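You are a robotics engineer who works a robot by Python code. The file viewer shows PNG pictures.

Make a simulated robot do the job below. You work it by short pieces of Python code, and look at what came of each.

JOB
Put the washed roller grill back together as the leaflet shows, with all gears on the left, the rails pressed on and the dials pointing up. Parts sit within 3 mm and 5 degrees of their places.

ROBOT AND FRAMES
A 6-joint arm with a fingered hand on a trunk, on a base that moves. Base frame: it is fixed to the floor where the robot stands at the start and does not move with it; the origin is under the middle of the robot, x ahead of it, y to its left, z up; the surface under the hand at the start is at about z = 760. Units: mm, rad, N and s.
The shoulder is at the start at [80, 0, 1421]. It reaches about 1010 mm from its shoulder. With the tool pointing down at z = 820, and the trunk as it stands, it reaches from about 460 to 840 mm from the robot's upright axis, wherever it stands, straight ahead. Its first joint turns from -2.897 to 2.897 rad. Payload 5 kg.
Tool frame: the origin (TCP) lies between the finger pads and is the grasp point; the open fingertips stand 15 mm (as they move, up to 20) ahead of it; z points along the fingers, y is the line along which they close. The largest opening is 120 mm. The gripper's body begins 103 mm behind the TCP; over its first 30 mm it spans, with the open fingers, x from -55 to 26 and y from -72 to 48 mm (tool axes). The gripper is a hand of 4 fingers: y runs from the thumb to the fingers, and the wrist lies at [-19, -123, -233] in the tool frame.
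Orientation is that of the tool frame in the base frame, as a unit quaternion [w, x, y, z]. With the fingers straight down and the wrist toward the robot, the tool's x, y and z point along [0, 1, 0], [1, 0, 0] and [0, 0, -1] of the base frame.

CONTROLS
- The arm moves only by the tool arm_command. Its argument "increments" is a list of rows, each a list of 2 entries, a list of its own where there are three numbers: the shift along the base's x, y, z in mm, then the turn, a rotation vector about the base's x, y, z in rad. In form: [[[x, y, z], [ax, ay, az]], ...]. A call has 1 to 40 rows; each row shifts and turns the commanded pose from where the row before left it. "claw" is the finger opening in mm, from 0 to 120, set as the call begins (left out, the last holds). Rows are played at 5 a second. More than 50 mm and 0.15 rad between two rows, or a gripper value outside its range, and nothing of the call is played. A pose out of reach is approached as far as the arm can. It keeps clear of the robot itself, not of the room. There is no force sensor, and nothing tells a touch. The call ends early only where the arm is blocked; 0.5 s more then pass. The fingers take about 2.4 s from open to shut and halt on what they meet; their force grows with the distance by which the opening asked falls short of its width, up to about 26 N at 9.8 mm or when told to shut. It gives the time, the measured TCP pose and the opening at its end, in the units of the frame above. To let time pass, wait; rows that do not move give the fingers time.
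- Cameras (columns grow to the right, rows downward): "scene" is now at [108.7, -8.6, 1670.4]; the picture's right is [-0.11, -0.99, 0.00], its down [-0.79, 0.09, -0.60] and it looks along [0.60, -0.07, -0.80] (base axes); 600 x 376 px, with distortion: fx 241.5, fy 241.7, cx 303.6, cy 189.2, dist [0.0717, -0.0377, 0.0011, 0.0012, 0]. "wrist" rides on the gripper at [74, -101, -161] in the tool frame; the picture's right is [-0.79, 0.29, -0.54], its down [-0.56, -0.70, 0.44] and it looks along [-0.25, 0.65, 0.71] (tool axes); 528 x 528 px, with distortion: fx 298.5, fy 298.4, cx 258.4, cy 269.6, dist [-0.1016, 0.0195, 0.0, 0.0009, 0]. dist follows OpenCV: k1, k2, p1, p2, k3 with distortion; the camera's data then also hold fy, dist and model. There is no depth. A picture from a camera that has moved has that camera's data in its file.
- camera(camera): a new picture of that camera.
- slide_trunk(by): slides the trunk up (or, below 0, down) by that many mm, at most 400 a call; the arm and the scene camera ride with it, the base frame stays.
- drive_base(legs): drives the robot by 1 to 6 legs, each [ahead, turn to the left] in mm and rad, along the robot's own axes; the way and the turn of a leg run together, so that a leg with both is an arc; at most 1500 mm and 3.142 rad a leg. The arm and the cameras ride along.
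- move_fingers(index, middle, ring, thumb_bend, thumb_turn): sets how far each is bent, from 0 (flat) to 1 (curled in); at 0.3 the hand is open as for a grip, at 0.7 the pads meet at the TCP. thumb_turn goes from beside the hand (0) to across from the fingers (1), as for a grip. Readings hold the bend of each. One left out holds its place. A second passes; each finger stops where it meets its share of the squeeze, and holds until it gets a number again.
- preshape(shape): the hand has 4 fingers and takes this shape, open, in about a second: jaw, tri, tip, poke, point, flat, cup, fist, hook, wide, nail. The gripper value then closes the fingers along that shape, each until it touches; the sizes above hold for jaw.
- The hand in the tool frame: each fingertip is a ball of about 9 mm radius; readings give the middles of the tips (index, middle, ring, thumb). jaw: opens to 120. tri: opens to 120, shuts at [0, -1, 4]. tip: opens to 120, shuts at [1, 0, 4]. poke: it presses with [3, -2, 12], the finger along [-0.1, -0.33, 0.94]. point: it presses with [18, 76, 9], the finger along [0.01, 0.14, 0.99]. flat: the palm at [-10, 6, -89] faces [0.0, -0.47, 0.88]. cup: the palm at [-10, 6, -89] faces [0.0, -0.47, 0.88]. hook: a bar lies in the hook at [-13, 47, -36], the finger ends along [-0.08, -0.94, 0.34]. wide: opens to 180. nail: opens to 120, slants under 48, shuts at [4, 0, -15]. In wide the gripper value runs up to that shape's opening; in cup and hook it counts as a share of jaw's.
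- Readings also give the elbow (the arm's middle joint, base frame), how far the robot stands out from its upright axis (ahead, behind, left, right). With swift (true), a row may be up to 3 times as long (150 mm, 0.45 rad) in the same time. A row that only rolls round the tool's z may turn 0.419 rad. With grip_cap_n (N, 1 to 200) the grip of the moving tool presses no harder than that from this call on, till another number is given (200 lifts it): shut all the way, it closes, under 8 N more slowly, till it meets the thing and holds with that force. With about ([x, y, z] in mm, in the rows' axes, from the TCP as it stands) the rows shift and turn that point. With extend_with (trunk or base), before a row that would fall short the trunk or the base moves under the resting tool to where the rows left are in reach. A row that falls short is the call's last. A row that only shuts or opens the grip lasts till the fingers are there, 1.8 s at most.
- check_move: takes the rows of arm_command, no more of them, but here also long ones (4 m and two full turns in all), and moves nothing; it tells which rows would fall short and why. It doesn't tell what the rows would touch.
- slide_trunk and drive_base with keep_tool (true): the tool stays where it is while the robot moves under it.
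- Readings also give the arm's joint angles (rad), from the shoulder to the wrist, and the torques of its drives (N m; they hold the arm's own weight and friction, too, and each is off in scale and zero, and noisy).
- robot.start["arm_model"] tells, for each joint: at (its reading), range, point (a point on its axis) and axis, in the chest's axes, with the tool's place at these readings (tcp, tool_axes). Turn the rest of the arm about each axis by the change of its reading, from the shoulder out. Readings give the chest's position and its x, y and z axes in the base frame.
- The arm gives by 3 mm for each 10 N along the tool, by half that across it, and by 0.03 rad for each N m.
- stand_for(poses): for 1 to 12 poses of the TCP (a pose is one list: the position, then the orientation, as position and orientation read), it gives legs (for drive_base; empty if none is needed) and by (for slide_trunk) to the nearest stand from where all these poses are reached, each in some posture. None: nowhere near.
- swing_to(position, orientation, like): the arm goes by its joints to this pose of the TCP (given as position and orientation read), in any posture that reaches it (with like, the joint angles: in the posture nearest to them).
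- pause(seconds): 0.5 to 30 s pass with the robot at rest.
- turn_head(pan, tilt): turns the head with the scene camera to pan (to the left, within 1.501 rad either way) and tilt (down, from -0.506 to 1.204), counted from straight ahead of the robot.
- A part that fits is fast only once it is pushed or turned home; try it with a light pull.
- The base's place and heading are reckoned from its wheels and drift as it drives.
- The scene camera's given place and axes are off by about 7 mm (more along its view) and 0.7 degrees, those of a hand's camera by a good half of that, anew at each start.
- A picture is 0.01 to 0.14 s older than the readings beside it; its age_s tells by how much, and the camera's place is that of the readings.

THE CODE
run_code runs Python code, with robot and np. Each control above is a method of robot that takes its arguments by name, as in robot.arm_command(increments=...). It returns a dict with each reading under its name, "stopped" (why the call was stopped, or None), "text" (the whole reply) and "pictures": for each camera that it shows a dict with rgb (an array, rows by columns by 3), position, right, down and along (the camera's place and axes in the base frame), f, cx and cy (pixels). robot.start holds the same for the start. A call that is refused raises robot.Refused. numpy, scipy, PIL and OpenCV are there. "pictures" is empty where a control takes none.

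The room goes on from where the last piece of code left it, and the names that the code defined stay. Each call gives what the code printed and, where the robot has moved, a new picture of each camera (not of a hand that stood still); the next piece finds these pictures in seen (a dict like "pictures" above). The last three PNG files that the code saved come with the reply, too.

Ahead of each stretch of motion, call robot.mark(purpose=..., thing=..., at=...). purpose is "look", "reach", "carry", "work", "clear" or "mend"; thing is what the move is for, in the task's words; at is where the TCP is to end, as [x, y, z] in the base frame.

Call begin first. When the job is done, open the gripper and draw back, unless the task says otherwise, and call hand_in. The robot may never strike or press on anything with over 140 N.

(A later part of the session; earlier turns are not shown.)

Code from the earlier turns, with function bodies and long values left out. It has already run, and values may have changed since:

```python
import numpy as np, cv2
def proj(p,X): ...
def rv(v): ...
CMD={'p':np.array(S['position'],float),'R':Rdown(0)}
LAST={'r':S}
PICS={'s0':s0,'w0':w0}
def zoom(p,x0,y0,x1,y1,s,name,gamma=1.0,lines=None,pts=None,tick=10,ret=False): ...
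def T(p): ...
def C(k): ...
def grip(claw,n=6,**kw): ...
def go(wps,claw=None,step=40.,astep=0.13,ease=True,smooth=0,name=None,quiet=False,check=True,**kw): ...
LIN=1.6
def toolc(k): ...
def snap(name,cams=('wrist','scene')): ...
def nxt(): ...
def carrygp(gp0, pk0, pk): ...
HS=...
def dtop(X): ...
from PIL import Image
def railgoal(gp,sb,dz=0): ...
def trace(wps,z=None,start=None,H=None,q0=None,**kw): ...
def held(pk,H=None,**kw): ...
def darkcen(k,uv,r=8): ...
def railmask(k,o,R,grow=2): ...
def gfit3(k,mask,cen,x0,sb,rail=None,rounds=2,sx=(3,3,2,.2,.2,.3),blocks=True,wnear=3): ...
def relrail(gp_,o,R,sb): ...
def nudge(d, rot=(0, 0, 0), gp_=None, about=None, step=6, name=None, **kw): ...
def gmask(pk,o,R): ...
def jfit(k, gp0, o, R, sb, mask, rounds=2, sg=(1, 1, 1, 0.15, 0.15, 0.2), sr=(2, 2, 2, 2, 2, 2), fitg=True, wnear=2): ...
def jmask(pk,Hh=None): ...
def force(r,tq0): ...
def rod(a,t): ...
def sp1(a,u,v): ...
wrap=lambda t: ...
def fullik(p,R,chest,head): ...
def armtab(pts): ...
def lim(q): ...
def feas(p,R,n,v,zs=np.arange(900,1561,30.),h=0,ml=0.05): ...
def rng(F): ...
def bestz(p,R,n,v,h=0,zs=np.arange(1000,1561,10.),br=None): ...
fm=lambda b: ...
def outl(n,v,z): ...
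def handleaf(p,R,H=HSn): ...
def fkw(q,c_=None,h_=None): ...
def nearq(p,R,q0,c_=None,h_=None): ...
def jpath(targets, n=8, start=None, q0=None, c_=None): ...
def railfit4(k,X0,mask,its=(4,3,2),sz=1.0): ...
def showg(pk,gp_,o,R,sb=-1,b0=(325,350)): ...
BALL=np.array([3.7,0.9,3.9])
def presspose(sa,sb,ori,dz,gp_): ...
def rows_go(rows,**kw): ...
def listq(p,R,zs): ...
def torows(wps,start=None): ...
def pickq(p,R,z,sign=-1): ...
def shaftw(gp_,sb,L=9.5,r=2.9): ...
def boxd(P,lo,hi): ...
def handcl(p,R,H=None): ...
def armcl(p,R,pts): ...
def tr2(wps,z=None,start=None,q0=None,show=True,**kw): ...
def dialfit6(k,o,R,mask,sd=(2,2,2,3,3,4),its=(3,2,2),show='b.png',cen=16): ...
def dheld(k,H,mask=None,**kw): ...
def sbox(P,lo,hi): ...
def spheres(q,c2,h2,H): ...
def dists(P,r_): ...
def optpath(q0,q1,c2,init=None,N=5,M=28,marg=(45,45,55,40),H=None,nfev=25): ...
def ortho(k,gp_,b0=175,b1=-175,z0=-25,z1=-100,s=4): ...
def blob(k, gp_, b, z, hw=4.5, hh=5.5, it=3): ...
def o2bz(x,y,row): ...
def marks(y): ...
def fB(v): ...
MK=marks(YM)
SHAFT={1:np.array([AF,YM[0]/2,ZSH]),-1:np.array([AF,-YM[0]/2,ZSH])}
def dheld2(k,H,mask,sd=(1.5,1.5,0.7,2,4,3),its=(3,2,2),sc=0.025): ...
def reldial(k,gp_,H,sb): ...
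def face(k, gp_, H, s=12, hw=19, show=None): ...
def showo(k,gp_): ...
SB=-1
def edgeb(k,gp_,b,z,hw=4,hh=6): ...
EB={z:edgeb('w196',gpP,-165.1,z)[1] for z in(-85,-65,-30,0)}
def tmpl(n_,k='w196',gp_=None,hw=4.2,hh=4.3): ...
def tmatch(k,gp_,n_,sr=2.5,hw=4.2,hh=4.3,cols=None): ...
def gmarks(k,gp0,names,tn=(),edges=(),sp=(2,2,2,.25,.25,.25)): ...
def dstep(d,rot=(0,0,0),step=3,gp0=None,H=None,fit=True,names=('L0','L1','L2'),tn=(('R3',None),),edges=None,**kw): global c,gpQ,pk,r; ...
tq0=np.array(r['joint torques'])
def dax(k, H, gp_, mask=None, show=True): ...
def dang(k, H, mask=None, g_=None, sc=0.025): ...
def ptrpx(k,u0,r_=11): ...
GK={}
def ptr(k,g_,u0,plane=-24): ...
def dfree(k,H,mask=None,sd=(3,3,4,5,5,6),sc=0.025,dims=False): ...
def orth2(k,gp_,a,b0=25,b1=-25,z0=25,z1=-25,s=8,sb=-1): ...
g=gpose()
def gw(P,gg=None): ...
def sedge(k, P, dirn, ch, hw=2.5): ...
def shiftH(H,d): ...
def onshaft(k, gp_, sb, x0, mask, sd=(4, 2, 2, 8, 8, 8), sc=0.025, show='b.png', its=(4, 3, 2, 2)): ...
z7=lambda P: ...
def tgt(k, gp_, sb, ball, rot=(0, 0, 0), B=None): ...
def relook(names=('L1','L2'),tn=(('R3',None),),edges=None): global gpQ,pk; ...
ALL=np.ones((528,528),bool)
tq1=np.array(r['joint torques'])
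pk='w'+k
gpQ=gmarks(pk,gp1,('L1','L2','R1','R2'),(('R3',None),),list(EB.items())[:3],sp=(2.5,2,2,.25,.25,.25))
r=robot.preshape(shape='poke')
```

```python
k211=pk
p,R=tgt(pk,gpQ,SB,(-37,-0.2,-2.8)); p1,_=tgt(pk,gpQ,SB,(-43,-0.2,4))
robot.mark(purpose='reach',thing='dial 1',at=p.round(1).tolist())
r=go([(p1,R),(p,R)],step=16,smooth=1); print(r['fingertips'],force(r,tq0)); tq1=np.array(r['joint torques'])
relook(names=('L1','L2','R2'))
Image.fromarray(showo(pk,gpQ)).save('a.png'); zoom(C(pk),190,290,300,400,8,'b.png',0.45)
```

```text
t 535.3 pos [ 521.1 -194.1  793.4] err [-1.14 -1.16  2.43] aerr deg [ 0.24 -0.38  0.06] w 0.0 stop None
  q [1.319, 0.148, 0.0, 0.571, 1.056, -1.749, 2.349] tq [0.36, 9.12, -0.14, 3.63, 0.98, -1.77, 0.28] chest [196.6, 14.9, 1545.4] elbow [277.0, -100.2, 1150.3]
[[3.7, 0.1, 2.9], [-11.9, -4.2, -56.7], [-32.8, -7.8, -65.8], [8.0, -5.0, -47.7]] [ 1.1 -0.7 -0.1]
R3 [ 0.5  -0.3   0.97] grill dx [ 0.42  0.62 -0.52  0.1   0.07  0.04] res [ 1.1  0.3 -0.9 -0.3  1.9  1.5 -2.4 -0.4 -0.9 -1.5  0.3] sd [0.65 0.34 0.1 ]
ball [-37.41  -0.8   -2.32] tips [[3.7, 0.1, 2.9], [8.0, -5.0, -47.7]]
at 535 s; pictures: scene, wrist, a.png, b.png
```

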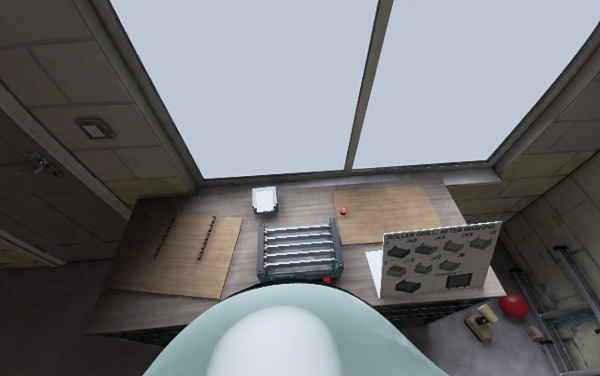

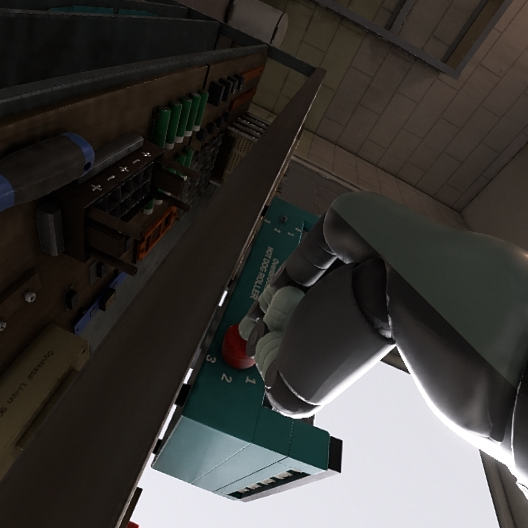

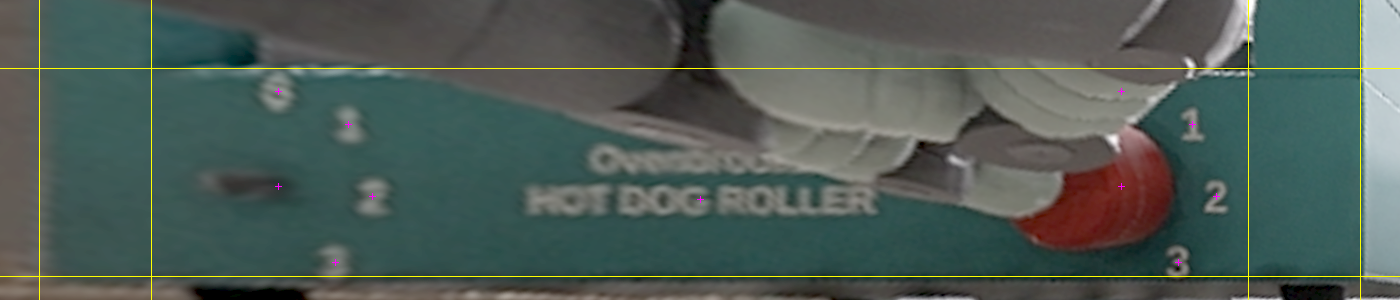

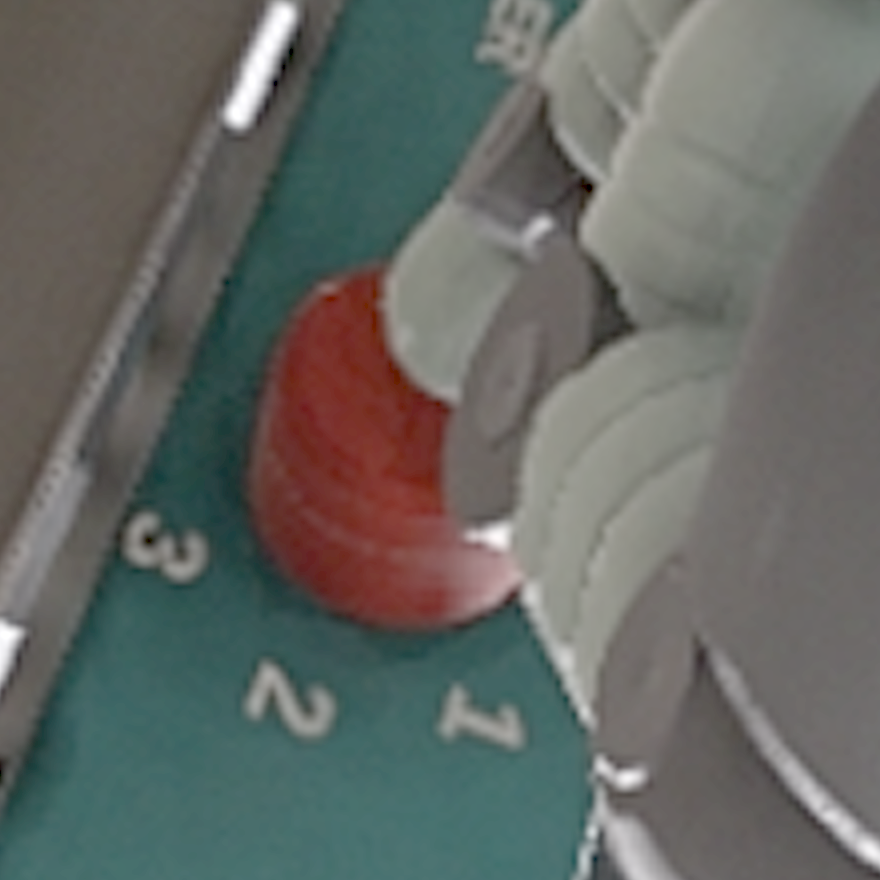

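```python
kpre=pk
W_=[tgt(pk,gpQ,SB,b_) for b_ in[(-32,0.2,-2.3),(-27.5,0.4,0.5),(-22,0.4,0.7)]]
robot.mark(purpose='work',thing='dial 1',at=W_[-1][0].round(1).tolist())
r=go(W_,step=3.2); print(r['fingertips'],'force',(gpQ[1].T@force(r,tq1)).round(1))
relook(names=('L1','L2','R2'))
Image.fromarray(np.hstack([orth2(k,GK[k],a,s=7) for k,a in[(kpre,0),(kpre,-21),(pk,0),(pk,-21)]])).save('a.png'); zoom(C(pk),190,290,300,400,8,'b.png',0.45)
```

```text
t 537.1 pos [ 532.5 -194.2  795.1] err [-4.95  1.45  1.08] aerr deg [ 0.36 -0.23  0.29] w 0.0 stop None
  q [1.278, 0.147, 0.0, 0.586, 1.084, -1.731, 2.377] tq [-0.75, 13.57, -0.12, 5.3, 3.61, -1.28, -0.12] chest [194.5, 16.2, 1545.6] elbow [283.8, -97.2, 1149.4]
[[4.0, -0.7, 2.7], [-11.9, -4.2, -56.7], [-32.8, -7.8, -65.8], [8.1, -3.7, -47.6]] force [-12.8   1.   -2.2]
R3 [-2.5  -1.    0.03] grill dx [-3.49 -5.09 -0.22  0.77 -1.14  0.14] res [-22.5  -0.4  21.   -0.6  -2.  -11.    4.9   6.5   2.7   3.1   5.5] sd [0.59 0.33 0.09]
ball [-18.49   5.56   1.21] tips [[4.0, -0.7, 2.7], [8.1, -3.7, -47.6]]
at 537 s; pictures: scene, wrist, a.png, b.png
```

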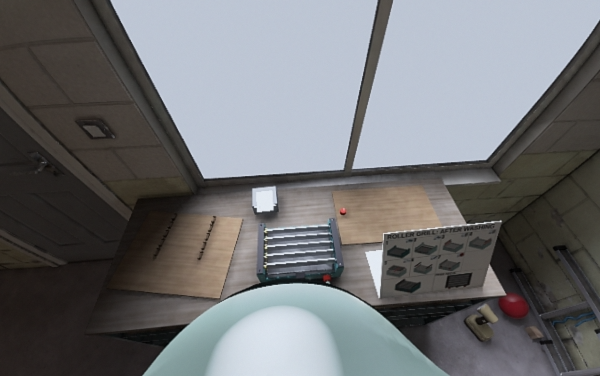

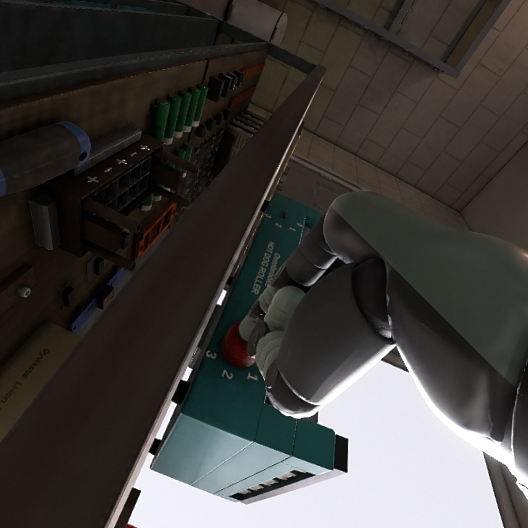

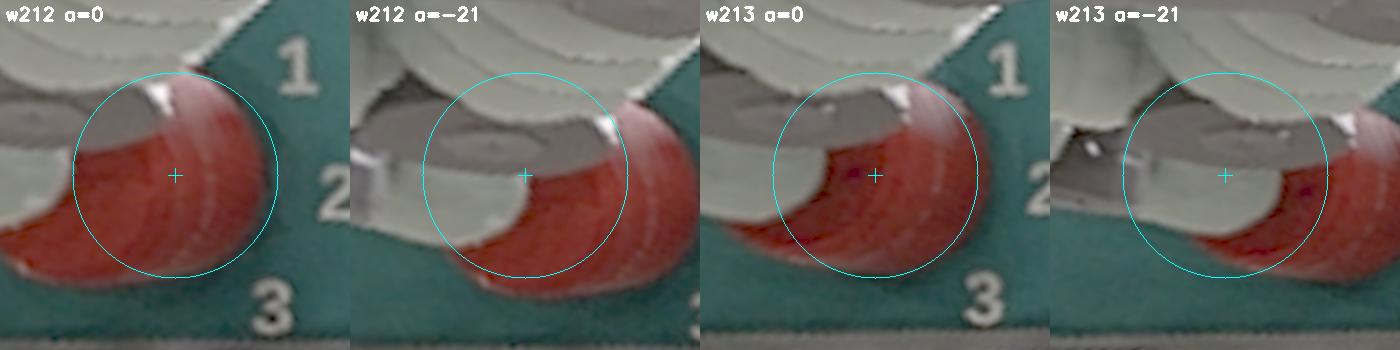

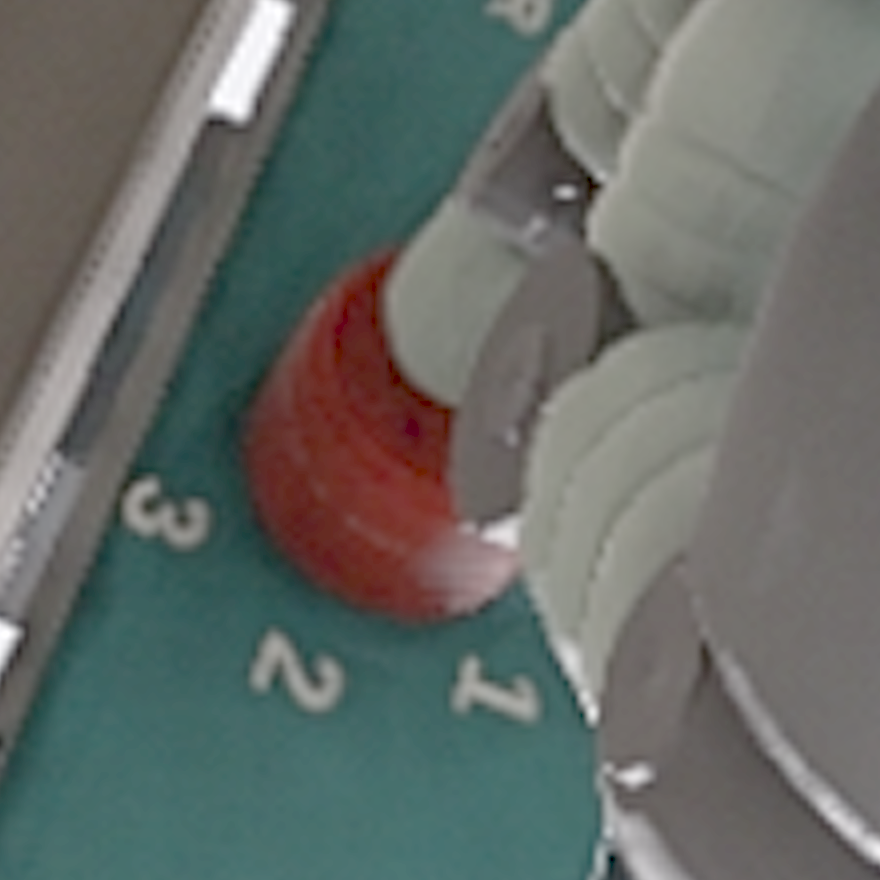

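```python
gpQ=gmarks(pk,GK[kpre],('L1','L2','R2'),(('R3',None),),list(EB.items())[:3],sp=(2.5,2,2,.25,.25,.25)); GK[pk]=gpQ
pt,Rt=toolc(pk); print('ball',(gpQ[1].T@(pt+Rt@BALL-gpQ[0])-SHAFT[SB]).round(2))
Image.fromarray(np.hstack([orth2(k,GK[k],a,s=9) for k,a in[(kpre,0),(pk,0),(pk,-2)]])).save('a.png')
```

```text
R3 [0.5  1.2  0.97] grill dx [-0.09  0.42  1.05  0.05 -0.    0.13] res [ 0.2  0.5 -0.2 -0.4  1.2  0.8 -1.5 -0.4 -0.3 -0.9  0.2] sd [0.61 0.34 0.09]
ball [-27.42   1.63  -0.56]
at 537 s; pictures: a.png
```

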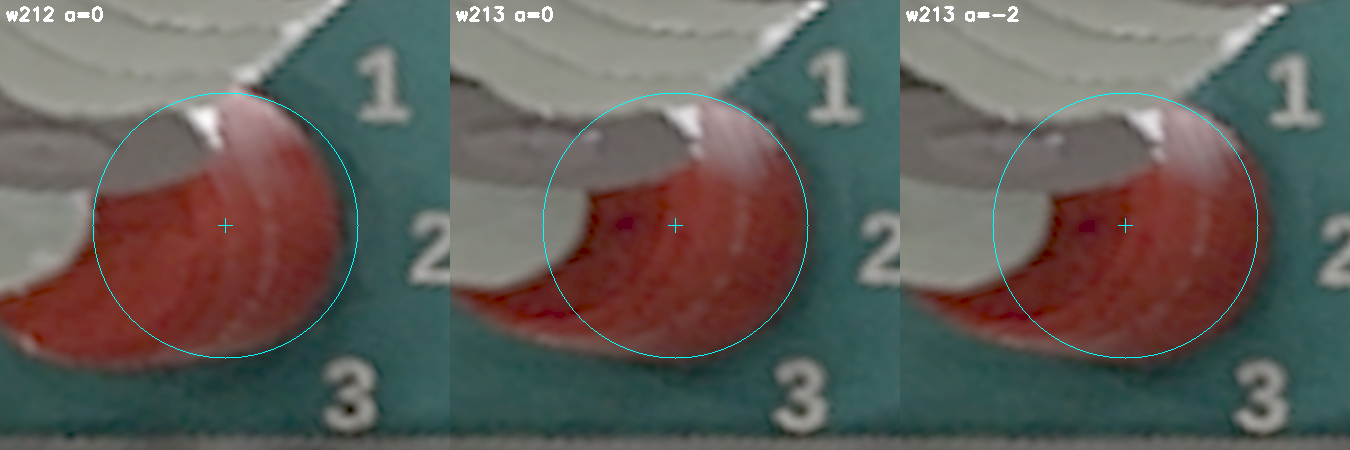

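```python
r=nudge((5,-0.8,0.3),gp_=gpQ,step=2.6); print(r['fingertips'],'force',(gpQ[1].T@force(r,tq1)).round(1))
def relook(names=('L1','L2'),tn=(('R3',None),),edges=None,g0=None,carry=False):
    global pk,gpQ
    k=nxt(); snap(k); pk0=pk; pk='w'+k; g0=g0 or (carrygp(gpQ,pk0,pk) if carry else gpQ); gpQ=gmarks(pk,g0,names,tn,list(EB.items())[:3] if edges is None else edges,sp=(2.5,2,2,.25,.25,.25)); GK[pk]=gpQ
    pt,Rt=toolc(pk); print('ball',(gpQ[1].T@(pt+Rt@BALL-gpQ[0])-SHAFT[SB]).round(2),'tips',np.round(PICS[pk]['rd']['fingertips'],1)[[0,3]].tolist(),'grill vs gpose',(g[1].T@(gpQ[0]+gpQ[1]@SHAFT[SB]-g[0]-g[1]@SHAFT[SB])).round(2))
k0=pk; relook(names=('L1','L2','R2'))
Image.fromarray(np.hstack([orth2(k,GK[k],a,s=9) for k,a in[(k0,0),(pk,0)]])).save('a.png')
```

```text
t 537.6 pos [ 532.9 -194.4  795.2] err [-9.2   3.26  0.88] aerr deg [0.4  0.09 0.46] w 0.0 stop None
  q [1.274, 0.148, 0.0, 0.585, 1.086, -1.73, 2.381] tq [-2.2, 16.1, -0.32, 6.58, 5.76, -1.3, -0.51] chest [193.1, 15.2, 1545.2] elbow [284.8, -99.2, 1147.0]
[[4.0, -0.7, 2.7], [-11.9, -4.2, -56.7], [-32.8, -7.8, -65.8], [8.1, -3.7, -47.6]] force [-23.7   0.3  -5. ]
R3 [-0.5  -1.    0.95] grill dx [ 1.06  0.17 -1.18 -0.06  0.01  0.19] res [ 0.9  0.7 -0.8 -0.5  1.5  1.3 -1.9 -0.8 -0.4 -1.2  0.2] sd [0.62 0.34 0.09]
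ball [-27.7    2.06  -0.13] tips [[4.0, -0.7, 2.7], [8.1, -3.7, -47.6]] grill vs gpose [-1.74  2.7   1.02]
at 538 s; pictures: scene, wrist, a.png
```

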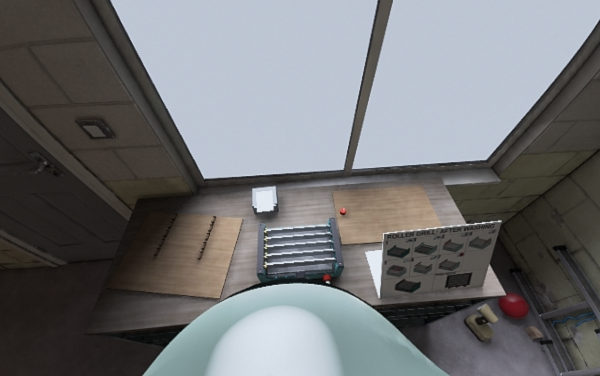

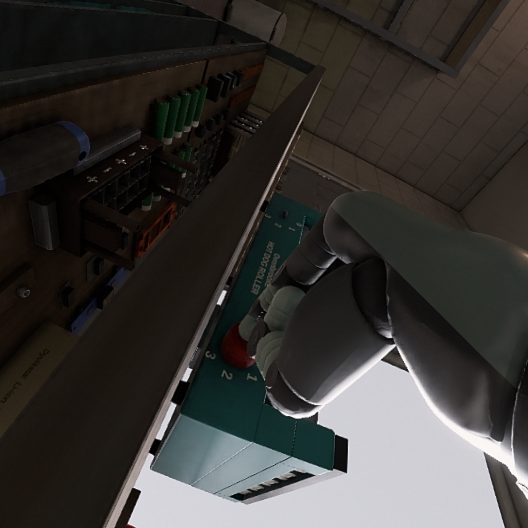

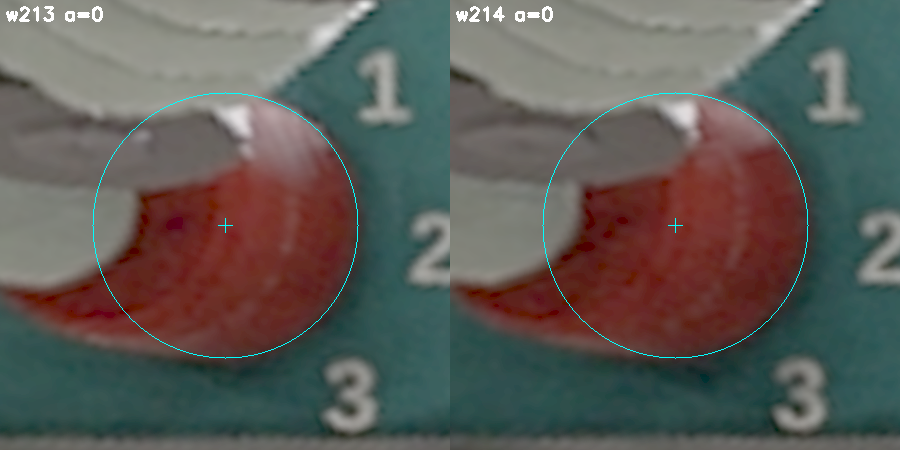

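```python
kp=pk; p0,R0=PICS[kpre]['cmd']; Rg=gpQ[1]
pu=p0+Rg@[-12,0,48]
robot.mark(purpose='clear',thing='dial 1',at=pu.round(1).tolist())
r=go([(CMD['p']+Rg@[-13,0.5,-0.3],R0),(p0+Rg@[-5,0.5,6],R0),(pu,R0)],step=14,smooth=1)
r=robot.preshape(shape='tip'); LAST['r']=r; print(r['time'],r['fingertips'],r['bend'],r['shape'],force(r,tq1))
relook(names=('L1','L2','R0','R1','R2'),g0=carrygp(GK['w210'],'w210',pk) if False else GK['w210'])
Image.fromarray(np.hstack([orth2(k,GK[k],a,s=9) for k,a in[('w210',0),(pk,0),(pk,-20.5)]])).save('a.png')
```

```text
t 539.6 pos [ 509.2 -190.2  840.4] err [-1.34 -0.15  1.44] aerr deg [ 0.26 -0.06  0.06] w 0.0 stop None
  q [1.36, -0.024, 0.0, 1.002, 1.08, -1.901, 2.571] tq [1.27, 7.45, -0.03, 4.88, 1.32, -1.55, 0.24] chest [196.4, 14.4, 1545.6] elbow [276.6, -31.2, 1137.2]
540.5 [[1.0, 56.4, 6.0], [-11.9, -4.2, -56.7], [-32.8, -7.8, -65.8], [0.5, -64.7, 2.8]] [0.35, 0.93, 0.95, 0.34, 0.98] tip [-0.5  1.2 -0. ]
R3 [ 1.6  -1.5   0.97] grill dx [-1.75  0.59 -1.36  0.07  0.17  0.16] res [ 0.7  1.   0.4 -0.2 -4.9 -3.   4.4  1.6  1.1  0.5 -1.3 -0.3  1.7  0.9 -1.6] sd [0.48 0.26 0.06]
ball [-50.6    0.35  44.11] tips [[1.0, 56.4, 6.0], [0.5, -64.7, 2.8]] grill vs gpose [-3.36  2.74  0.92]
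at 541 s; pictures: scene, wrist, a.png
```

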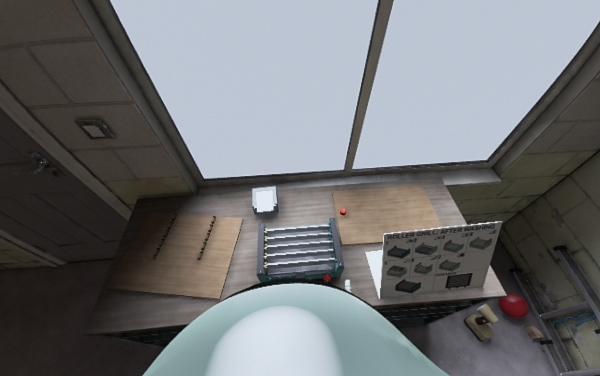

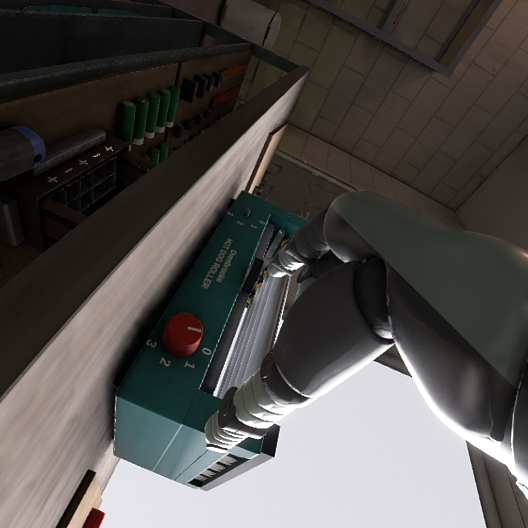

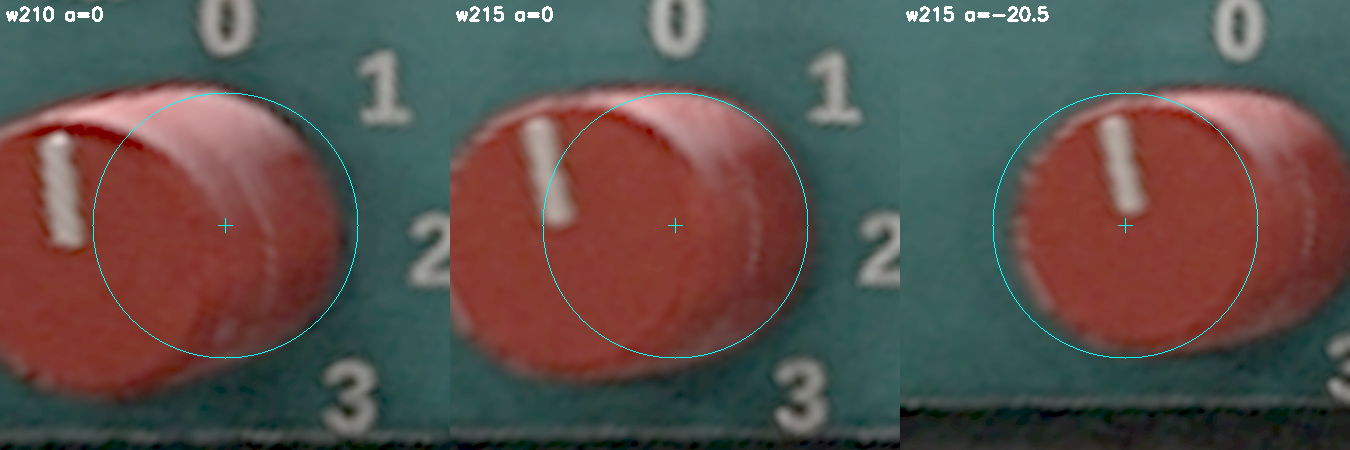

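```python
def ptrang(k,gp_,sb,plane=-20.8,show=False,s=16):
    # pointer of a dial that sits square on its shaft: slope of the bar and its place, in the face's plane
    c=C(k); hw=18; bb,zz=np.meshgrid(np.arange(hw,-hw,-1/s),np.arange(hw,-hw,-1/s)); P=gp_[0]+(SHAFT[sb]+np.c_[np.full(bb.size,plane),bb.ravel(),zz.ravel()])@gp_[1].T; u=proj(c,P).astype(np.float32)
    im=cv2.remap(c['rgb'],u[:,0].reshape(bb.shape),u[:,1].reshape(bb.shape),cv2.INTER_CUBIC); Y=(im.astype(float)@[.299,.587,.114]/255)**LIN; xx=-bb
    bg=np.median(Y[(np.hypot(xx,zz)<9)&(zz<-1)]); pf=np.array([0,0.]); wd=5.
    for _ in range(4):
        box=(abs(xx-np.polyval(pf,zz))<wd)&(zz>3)&(zz<10.6); w=np.clip(Y-bg-0.25*(np.percentile(Y[box],92)-bg),0,None)*box
        ys=np.arange(3.5,10.2,0.5); xs=np.array([(w*xx)[abs(zz-y)<.5].sum()/w[abs(zz-y)<.5].sum() for y in ys]); pf=np.polyfit(ys,xs,1); wd=2.8
    print(k,'pointer slope %.1f deg cw, offset at centre %.2f, at 7 mm %.2f'%(np.degrees(np.arctan(pf[0])),pf[1],np.polyval(pf,7))); return np.degrees(np.arctan(pf[0]))
ptrang(pk,gpQ,SB)
c=C(pk); Mk=ALL.copy()
for n_ in('R0','R1','R2','R3'):
    u=proj(c,(gpQ[0]+gpQ[1]@MK[n_])[None])[0]; yy,xx=np.mgrid[:528,:528]; Mk&=np.hypot(xx-u[0],yy-u[1])>6
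x,(o,R)=onshaft(pk,gpQ,SB,[0,0,0,-11,0,0],Mk,sd=(4,0.15,3,8,8,8))
def tclear(p,R):
    P=p+HS[:,:3]@R.T; t=np.array([T(x) for x in P]); dn=np.clip(477-t[:,0],0,None); dz=t[:,2]-758; d=np.where(dz>0,np.hypot(dn,dz),np.where(dz>-35,dn,np.hypot(dn,dz+35)))-HS[:,3]; return d.min().round(1),int(d.argmin())
for ra in(-12,-6,0,6,12):
    p,R=tgt(pk,gpQ,SB,(-14.5,0,0),(ra,0,-8),B=(0.8,-0.3,4)); print(ra,tclear(p,R),(gpQ[1].T@R).round(2).tolist())
```

```text
w215 pointer slope -12.1 deg cw, offset at centre 1.13, at 7 mm -0.37
w215 back [ 3.    0.1  -0.35] rot [-11.1   0.   -2.4] face [-17.79   0.95  -0.43] cost 0.161
-12 (np.float64(15.4), 1) [[-0.26, -0.01, 0.97], [-0.2, 0.98, -0.04], [-0.95, -0.2, -0.25]]
-6 (np.float64(18.0), 1) [[-0.25, -0.01, 0.97], [-0.1, 1.0, -0.02], [-0.96, -0.1, -0.25]]
0 (np.float64(20.6), 1) [[-0.24, -0.01, 0.97], [0.0, 1.0, 0.01], [-0.97, 0.01, -0.24]]
6 (np.float64(19.1), 12) [[-0.23, -0.01, 0.97], [0.11, 0.99, 0.04], [-0.97, 0.11, -0.23]]
12 (np.float64(16.7), 12) [[-0.23, -0.01, 0.97], [0.21, 0.98, 0.06], [-0.95, 0.21, -0.22]]
at 541 s; pictures: b.png
```

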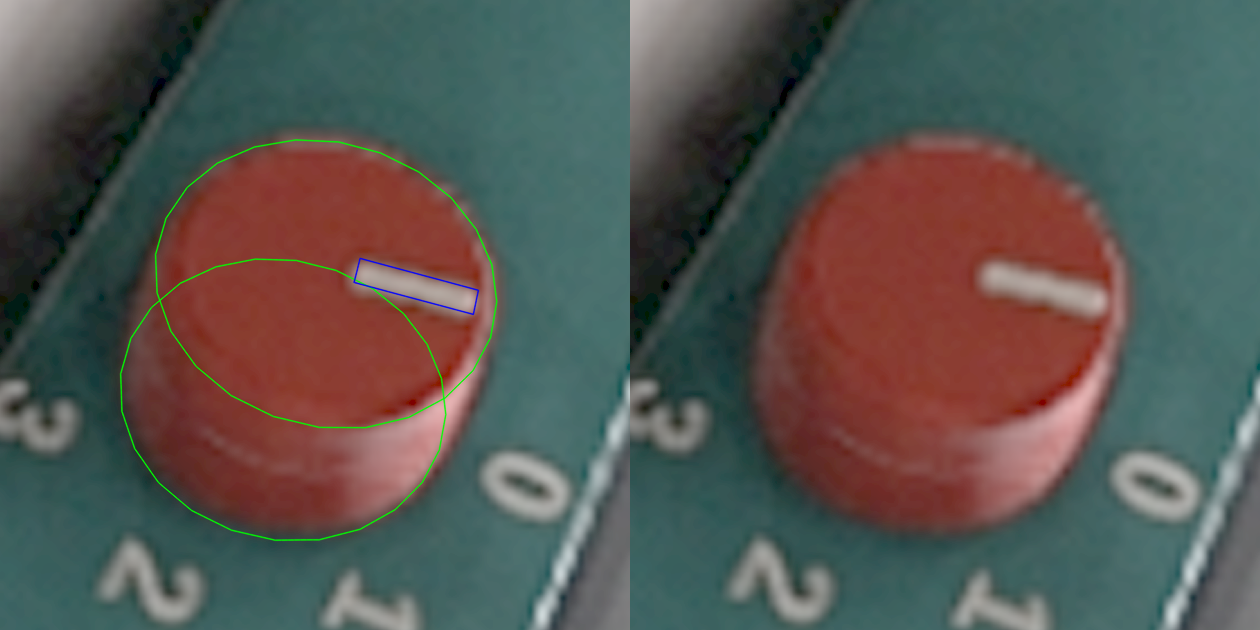

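```python
PB=(0.8,-0.3,4)
W_=[tgt(pk,gpQ,SB,(-36,0,10),(-9,0,-6.5),B=PB),tgt(pk,gpQ,SB,(-13.5,0,-0.3),(-11,0,-8),B=PB)]
robot.mark(purpose='mend',thing='dial 1',at=W_[-1][0].round(1).tolist())
r=go(W_,claw=44,step=10,astep=0.05,smooth=1); tq2=np.array(r['joint torques'])
relook(names=('L1','L2'),g0=GK['w207'])
pt,Rt=toolc(pk); print('pinch',(gpQ[1].T@(pt+Rt@PB-gpQ[0])-SHAFT[SB]).round(2)); ptrang(pk,gpQ,SB,-19.5)
Image.fromarray(np.hstack([orth2(k,GK[k],a,s=9) for k,a in[(pk,0),(pk,-19.5)]])).save('a.png')
```

```text
t 542.8 pos [ 545.2 -198.4  793.9] err [-0.56 -0.89  2.3 ] aerr deg [-0.03  0.09  0.19] w 43.6 stop None
  q [1.239, -0.072, 0.0, 0.967, 1.162, -1.562, 2.431] tq [1.36, 5.83, -0.3, 5.38, 1.35, -1.46, 0.27] chest [196.4, 14.2, 1545.6] elbow [277.3, -11.9, 1137.6]
R3 [-1.1  -1.3   0.96] grill dx [ 0.19 -0.98 -1.33 -0.23  0.1   0.63] res [ 30.9  24.  -32.2 -22.4  -0.2   1.   -0.6  -1.   -2.8] sd [0.68 0.29 0.11]
ball [-17.25  -1.12  -3.04] tips [[0.8, 29.1, 3.6], [0.3, -28.7, 2.9]] grill vs gpose [1.14 2.87 1.9 ]
pinch [-16.39  -1.8   -0.1 ]
w216 pointer slope -10.4 deg cw, offset at centre -0.46, at 7 mm -1.75
at 543 s; pictures: scene, wrist, a.png
```

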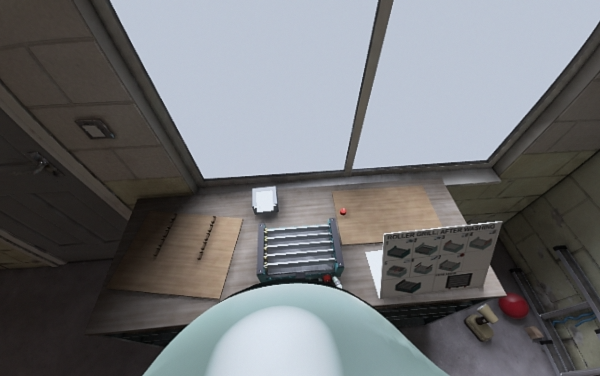

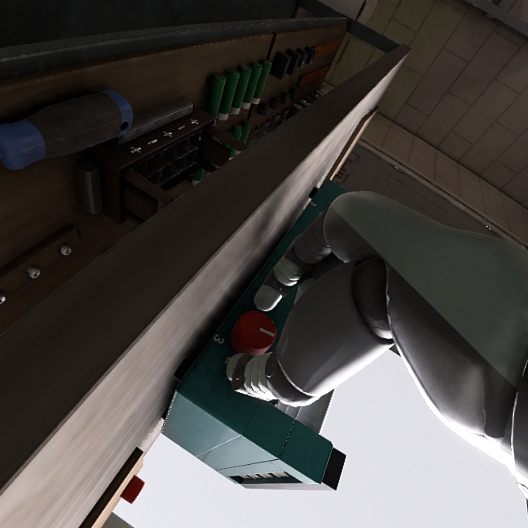

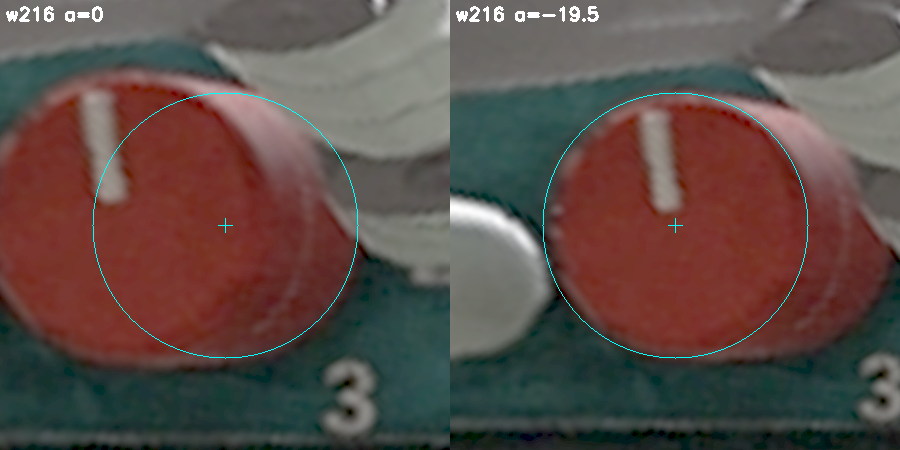

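```python
gpQ=gmarks(pk,GK['w207'],(),(('R3',None),),list(EB.items())[:3],sp=(1.2,2,2,.2,.2,.2)); GK[pk]=gpQ
pt,Rt=toolc(pk); pin=(gpQ[1].T@(pt+Rt@PB-gpQ[0])-SHAFT[SB]); print('pinch',pin.round(2)); ptrang(pk,gpQ,SB,-20)
r=nudge((-13.8-pin[0],-0.2-pin[1],-pin[2]),gp_=gpQ,step=3,claw=0,grip_cap_n=10)
r=grip(0,1); print('force',(gpQ[1].T@force(r,tq2)).round(1))
def rl(): 
    global pk,gpQ
    k=nxt(); snap(k); pk='w'+k; gpQ=gmarks(pk,gpQ,(),(('R3',None),),list(EB.items())[:3],sp=(1.2,2,2,.2,.2,.2)); GK[pk]=gpQ
    pt,Rt=toolc(pk); print('pinch',(gpQ[1].T@(pt+Rt@PB-gpQ[0])-SHAFT[SB]).round(2),'roll',np.degrees(np.arcsin((gpQ[1].T@Rt)[2,1])).round(1)); return ptrang(pk,gpQ,SB,-20)
rl(); Image.fromarray(np.hstack([orth2(k,GK[k],a,s=9) for k,a in[(pk,0),(pk,-20)]])).save('a.png')
```

```text
R3 [-1.1  -1.3   0.96] grill dx [-0.78 -1.56 -1.22  0.13  0.04  0.02] res [-0.2  0.3 -0.1  0.1 -0.6] sd [0.69 0.27 0.12]
pinch [-15.4   -1.39  -0.18]
w216 pointer slope -10.6 deg cw, offset at centre 0.02, at 7 mm -1.29
t 543.5 pos [ 545.5 -197.5  794.6] err [-2.09 -0.76  2.81] aerr deg [ 0.04 -0.02  0.11] w 31.0 stop None
  q [1.234, -0.073, 0.0, 0.967, 1.166, -1.559, 2.433] tq [1.18, 5.77, -0.06, 4.39, 1.23, -1.75, 0.18] chest [196.3, 14.3, 1545.6] elbow [276.1, -10.0, 1135.6]
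t 544.4 pos [ 545.9 -197.5  794.5] err [-1.69 -0.76  2.71] aerr deg [ 0.04 -0.02  0.11] w 25.9 stop None
  q [1.232, -0.072, 0.0, 0.967, 1.166, -1.559, 2.433] tq [1.46, 6.04, -0.22, 5.4, 1.41, -1.59, 0.19] chest [196.6, 14.3, 1545.6] elbow [276.1, -10.0, 1135.6]
  tips [[0.4, 19.3, 5.4], [-11.8, -4.6, -60.5], [-33.2, -8.2, -70.4], [-0.2, -24.4, 3.0]] bend [0.62, 0.96, 0.98, 0.61, 1.0]
force [ 0.6  0.  -0.8]
R3 [ 0.2  -1.5   0.95] grill dx [ 0.69  0.57 -1.54 -0.02 -0.01 -0.02] res [ 0.2 -0.2  0.1  0.5 -0.1] sd [0.68 0.26 0.12]
pinch [-14.29  -0.4   -0.27] roll -10.9
w217 pointer slope -14.1 deg cw, offset at centre 0.48, at 7 mm -1.28
at 544 s; pictures: scene, wrist, a.png
```

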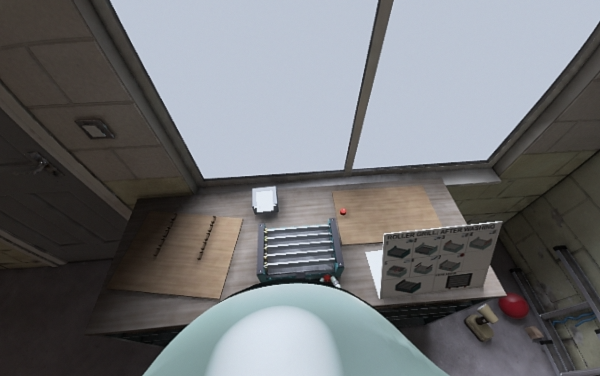

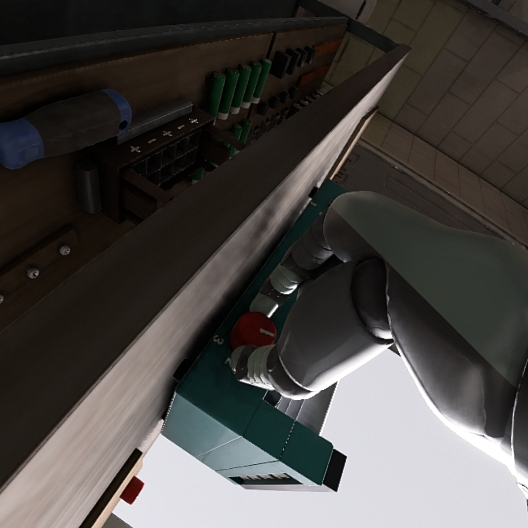

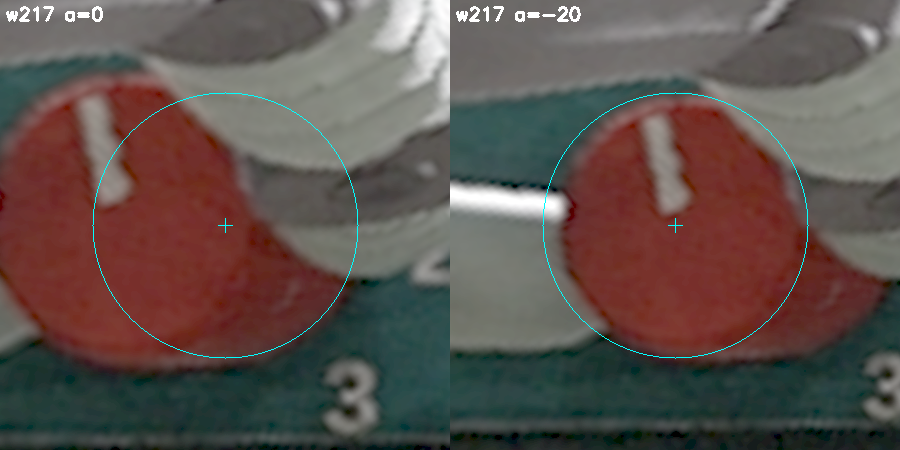

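```python
ab=CMD['p']+CMD['R']@np.array(PB)+gpQ[1]@[0,0.4,0.27]
robot.mark(purpose='work',thing='dial 1',at=CMD['p'].round(1).tolist())
r=nudge((0.5,0,0),(12,0,0),gp_=gpQ,about=ab,astep=0.06); print(r['fingertips'],'force',(gpQ[1].T@force(r,tq0)).round(1))
rl(); Image.fromarray(np.hstack([orth2(k,GK[k],a,s=9) for k,a in[(pk,0),(pk,-20)]])).save('a.png')
```

```text
t 545.9 pos [ 546.8 -197.7  793.8] err [-1.2  -0.54  2.  ] aerr deg [ 0.21 -0.13 -0.02] w 25.2 stop None
  q [1.26, 0.049, 0.0, 0.717, 1.21, -1.649, 2.471] tq [1.09, 7.33, -0.28, 4.46, 1.35, -1.75, 0.25] chest [196.4, 14.1, 1545.6] elbow [283.3, -58.4, 1141.5]
[[0.8, 20.1, 3.6], [-10.4, -2.8, -68.3], [-34.0, -5.0, -78.9], [-0.2, -24.4, 3.0]] force [ 1.3  0.2 -0.8]
R3 [0.1  0.9  0.96] grill dx [-0.27 -0.03  0.88  0.    0.    0.  ] res [-0.1  0.1 -0.2  0.  -0. ] sd [0.67 0.24 0.13]
pinch [-13.8    0.08   0.33] roll 1.3
w218 pointer slope -5.6 deg cw, offset at centre 0.60, at 7 mm -0.09
at 546 s; pictures: scene, wrist, a.png
```

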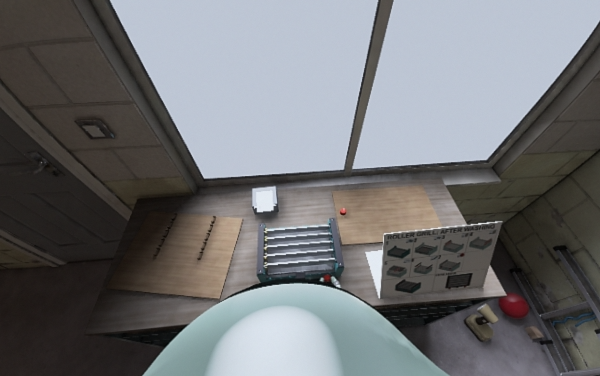

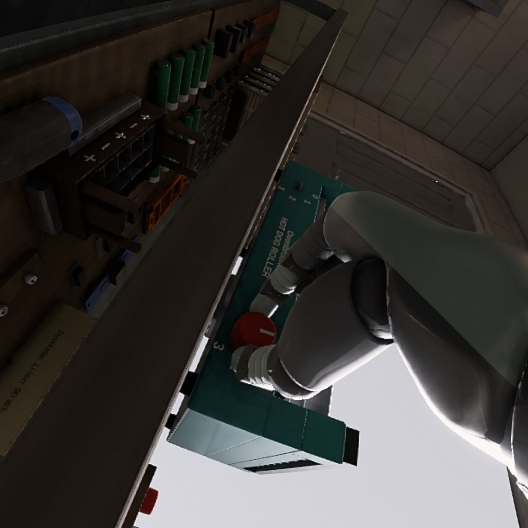

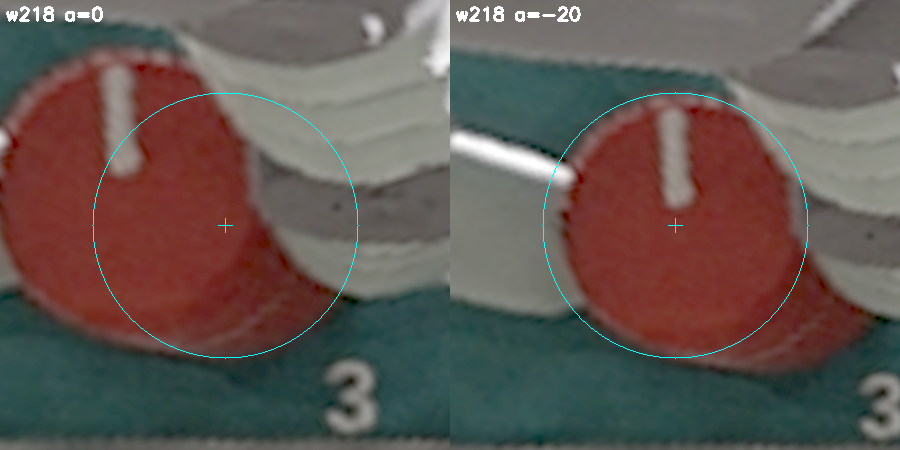

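```python
gpQ=gmarks(pk,gpQ,('L1','L2'),(('R3',None),),list(EB.items())[:3],sp=(1.2,2,2,.2,.2,.2)); GK[pk]=gpQ
ims=[]
for k in('w216','w217','w218'):
    ims.append(zoom(C(k),245,315,285,345,12,'',0.6,ret=True)); ptrang(k,GK[k],SB,-20)
nn=[]
for k in('w216','w217','w218'):
    nn.append(cv2.resize((255*(C(k)['rgb'][315:345,245:285]/255.)**.6).astype(np.uint8),None,fx=12,fy=12,interpolation=cv2.INTER_NEAREST))
Image.fromarray(np.vstack([np.hstack(ims),np.hstack(nn)])).save('a.png')
```

```text
R3 [0.   0.   0.96] grill dx [ 0.08  0.03 -0.03 -0.09  0.02 -0.08] res [ 0.6  0.3 -0.5 -0.3 -0.2  0.2 -0.2 -0.1 -0.1] sd [0.54 0.22 0.1 ]
w216 pointer slope -10.6 deg cw, offset at centre 0.02, at 7 mm -1.29
w217 pointer slope -14.1 deg cw, offset at centre 0.48, at 7 mm -1.28
w218 pointer slope -5.6 deg cw, offset at centre 0.61, at 7 mm -0.07
at 546 s; pictures: a.png
```

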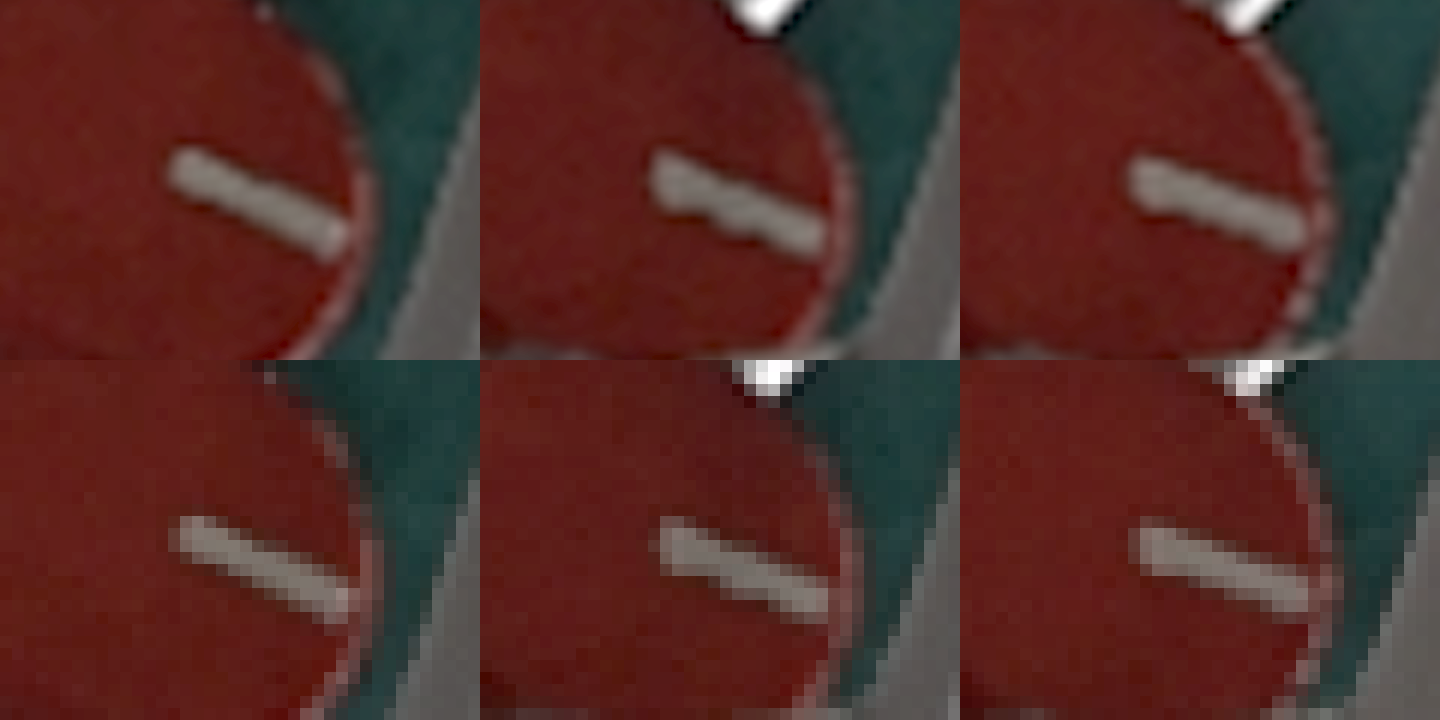

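```python
ab=CMD['p']+CMD['R']@np.array(PB)+gpQ[1]@[0,-0.08,-0.33]; pN=CMD['p'].copy()
dR=rv(gpQ[1]@np.radians([4,0,0])); p1=ab+dR@(CMD['p']-ab); R1=dR@CMD['R']
r=go([(p1+gpQ[1]@[0.5,0,0],R1),(p1+gpQ[1]@[4,0,0],R1)],step=2.5,astep=0.05); print(r['fingertips'],'force',(gpQ[1].T@force(r,tq0)).round(1))
def rl(names=('L1','L2')): 
    global pk,gpQ
    k=nxt(); snap(k); pk='w'+k; gpQ=gmarks(pk,gpQ,names,(('R3',None),),list(EB.items())[:3],sp=(1.5,2,2,.2,.2,.2)); GK[pk]=gpQ
    pt,Rt=toolc(pk); print('pinch',(gpQ[1].T@(pt+Rt@PB-gpQ[0])-SHAFT[SB]).round(2),'roll',np.degrees(np.arcsin((gpQ[1].T@Rt)[2,1])).round(1)); return ptrang(pk,gpQ,SB,-20)
rl(); Image.fromarray(np.hstack([orth2(k,GK[k],a,s=9) for k,a in[(pk,0),(pk,-20)]])).save('a.png')
```

```text
t 547.1 pos [ 547.7 -198.   793.1] err [-4.14  0.29  1.27] aerr deg [-0.01 -0.06 -0.21] w 25.4 stop None
  q [1.258, 0.103, 0.0, 0.602, 1.223, -1.662, 2.468] tq [-0.39, 9.48, 0.0, 3.98, 1.96, -1.5, 0.12] chest [195.6, 15.1, 1545.5] elbow [282.9, -79.1, 1145.8]
[[1.5, 18.7, 4.3], [-10.4, -2.8, -68.3], [-34.0, -5.0, -78.9], [-0.2, -24.4, 3.0]] force [-6.3 -1.3  0.3]
R3 [0.7  0.8  0.94] grill dx [ 0.57  1.    0.83 -0.07  0.    0.01] res [ 0.4  0.1 -0.4 -0.   0.  -0.2  0.7 -0.3 -0. ] sd [0.55 0.22 0.11]
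pinch [-11.76   0.03   0.02] roll 5.3
w219 pointer slope -0.2 deg cw, offset at centre 1.06, at 7 mm 1.04
at 547 s; pictures: scene, wrist, a.png
```

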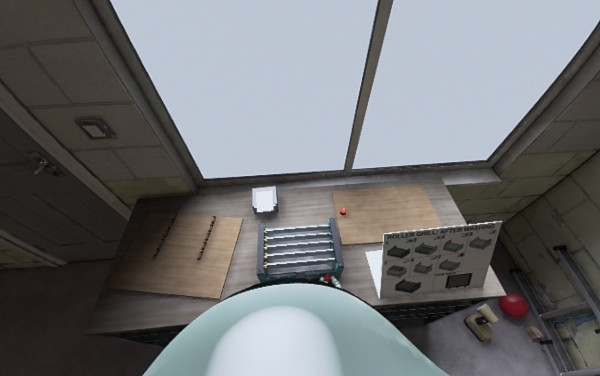

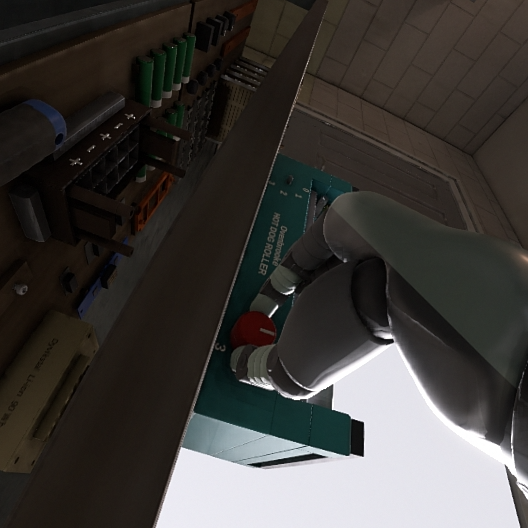

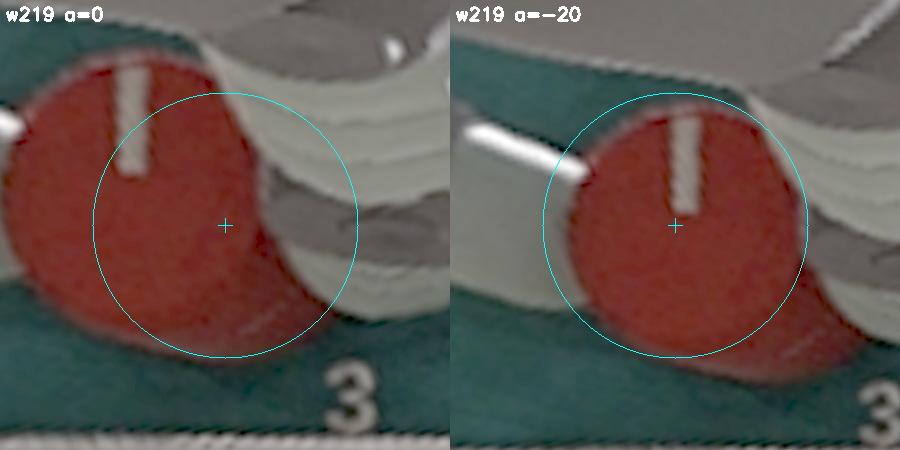

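```python
k0=pk
r=nudge((-6.5,0,0),gp_=gpQ,step=2.5); print(r['fingertips'],'force',(gpQ[1].T@force(r,tq0)).round(1))
rl(); Image.fromarray(np.hstack([orth2(k,GK[k],a,s=9) for k,a in[(k0,-20),(pk,-20)]])).save('a.png')
```

```text
t 548.2 pos [ 545.  -197.1  794.8] err [-0.54 -0.4   2.99] aerr deg [-0.17 -0.04 -0.19] w 24.6 stop None
  q [1.274, 0.098, 0.0, 0.611, 1.213, -1.672, 2.466] tq [0.48, 9.06, 0.11, 3.61, 1.3, -1.69, 0.18] chest [196.9, 15.2, 1545.4] elbow [282.5, -79.9, 1145.2]
[[0.2, 19.4, 4.9], [-10.4, -2.8, -68.3], [-34.0, -5.0, -78.9], [1.5, -23.4, 4.2]] force [-0.6 -0.5 -0.1]
R3 [-0.7  -0.2   0.95] grill dx [-1.32 -1.27 -0.33 -0.04  0.01  0.07] res [ 0.1 -0.  -0.1  0.1 -0.1  0.1 -0.  -0.5  0.1] sd [0.55 0.22 0.11]
pinch [-15.59  -0.21   0.34] roll 5.2
w220 pointer slope 1.6 deg cw, offset at centre -0.98, at 7 mm -0.79
at 548 s; pictures: scene, wrist, a.png
```

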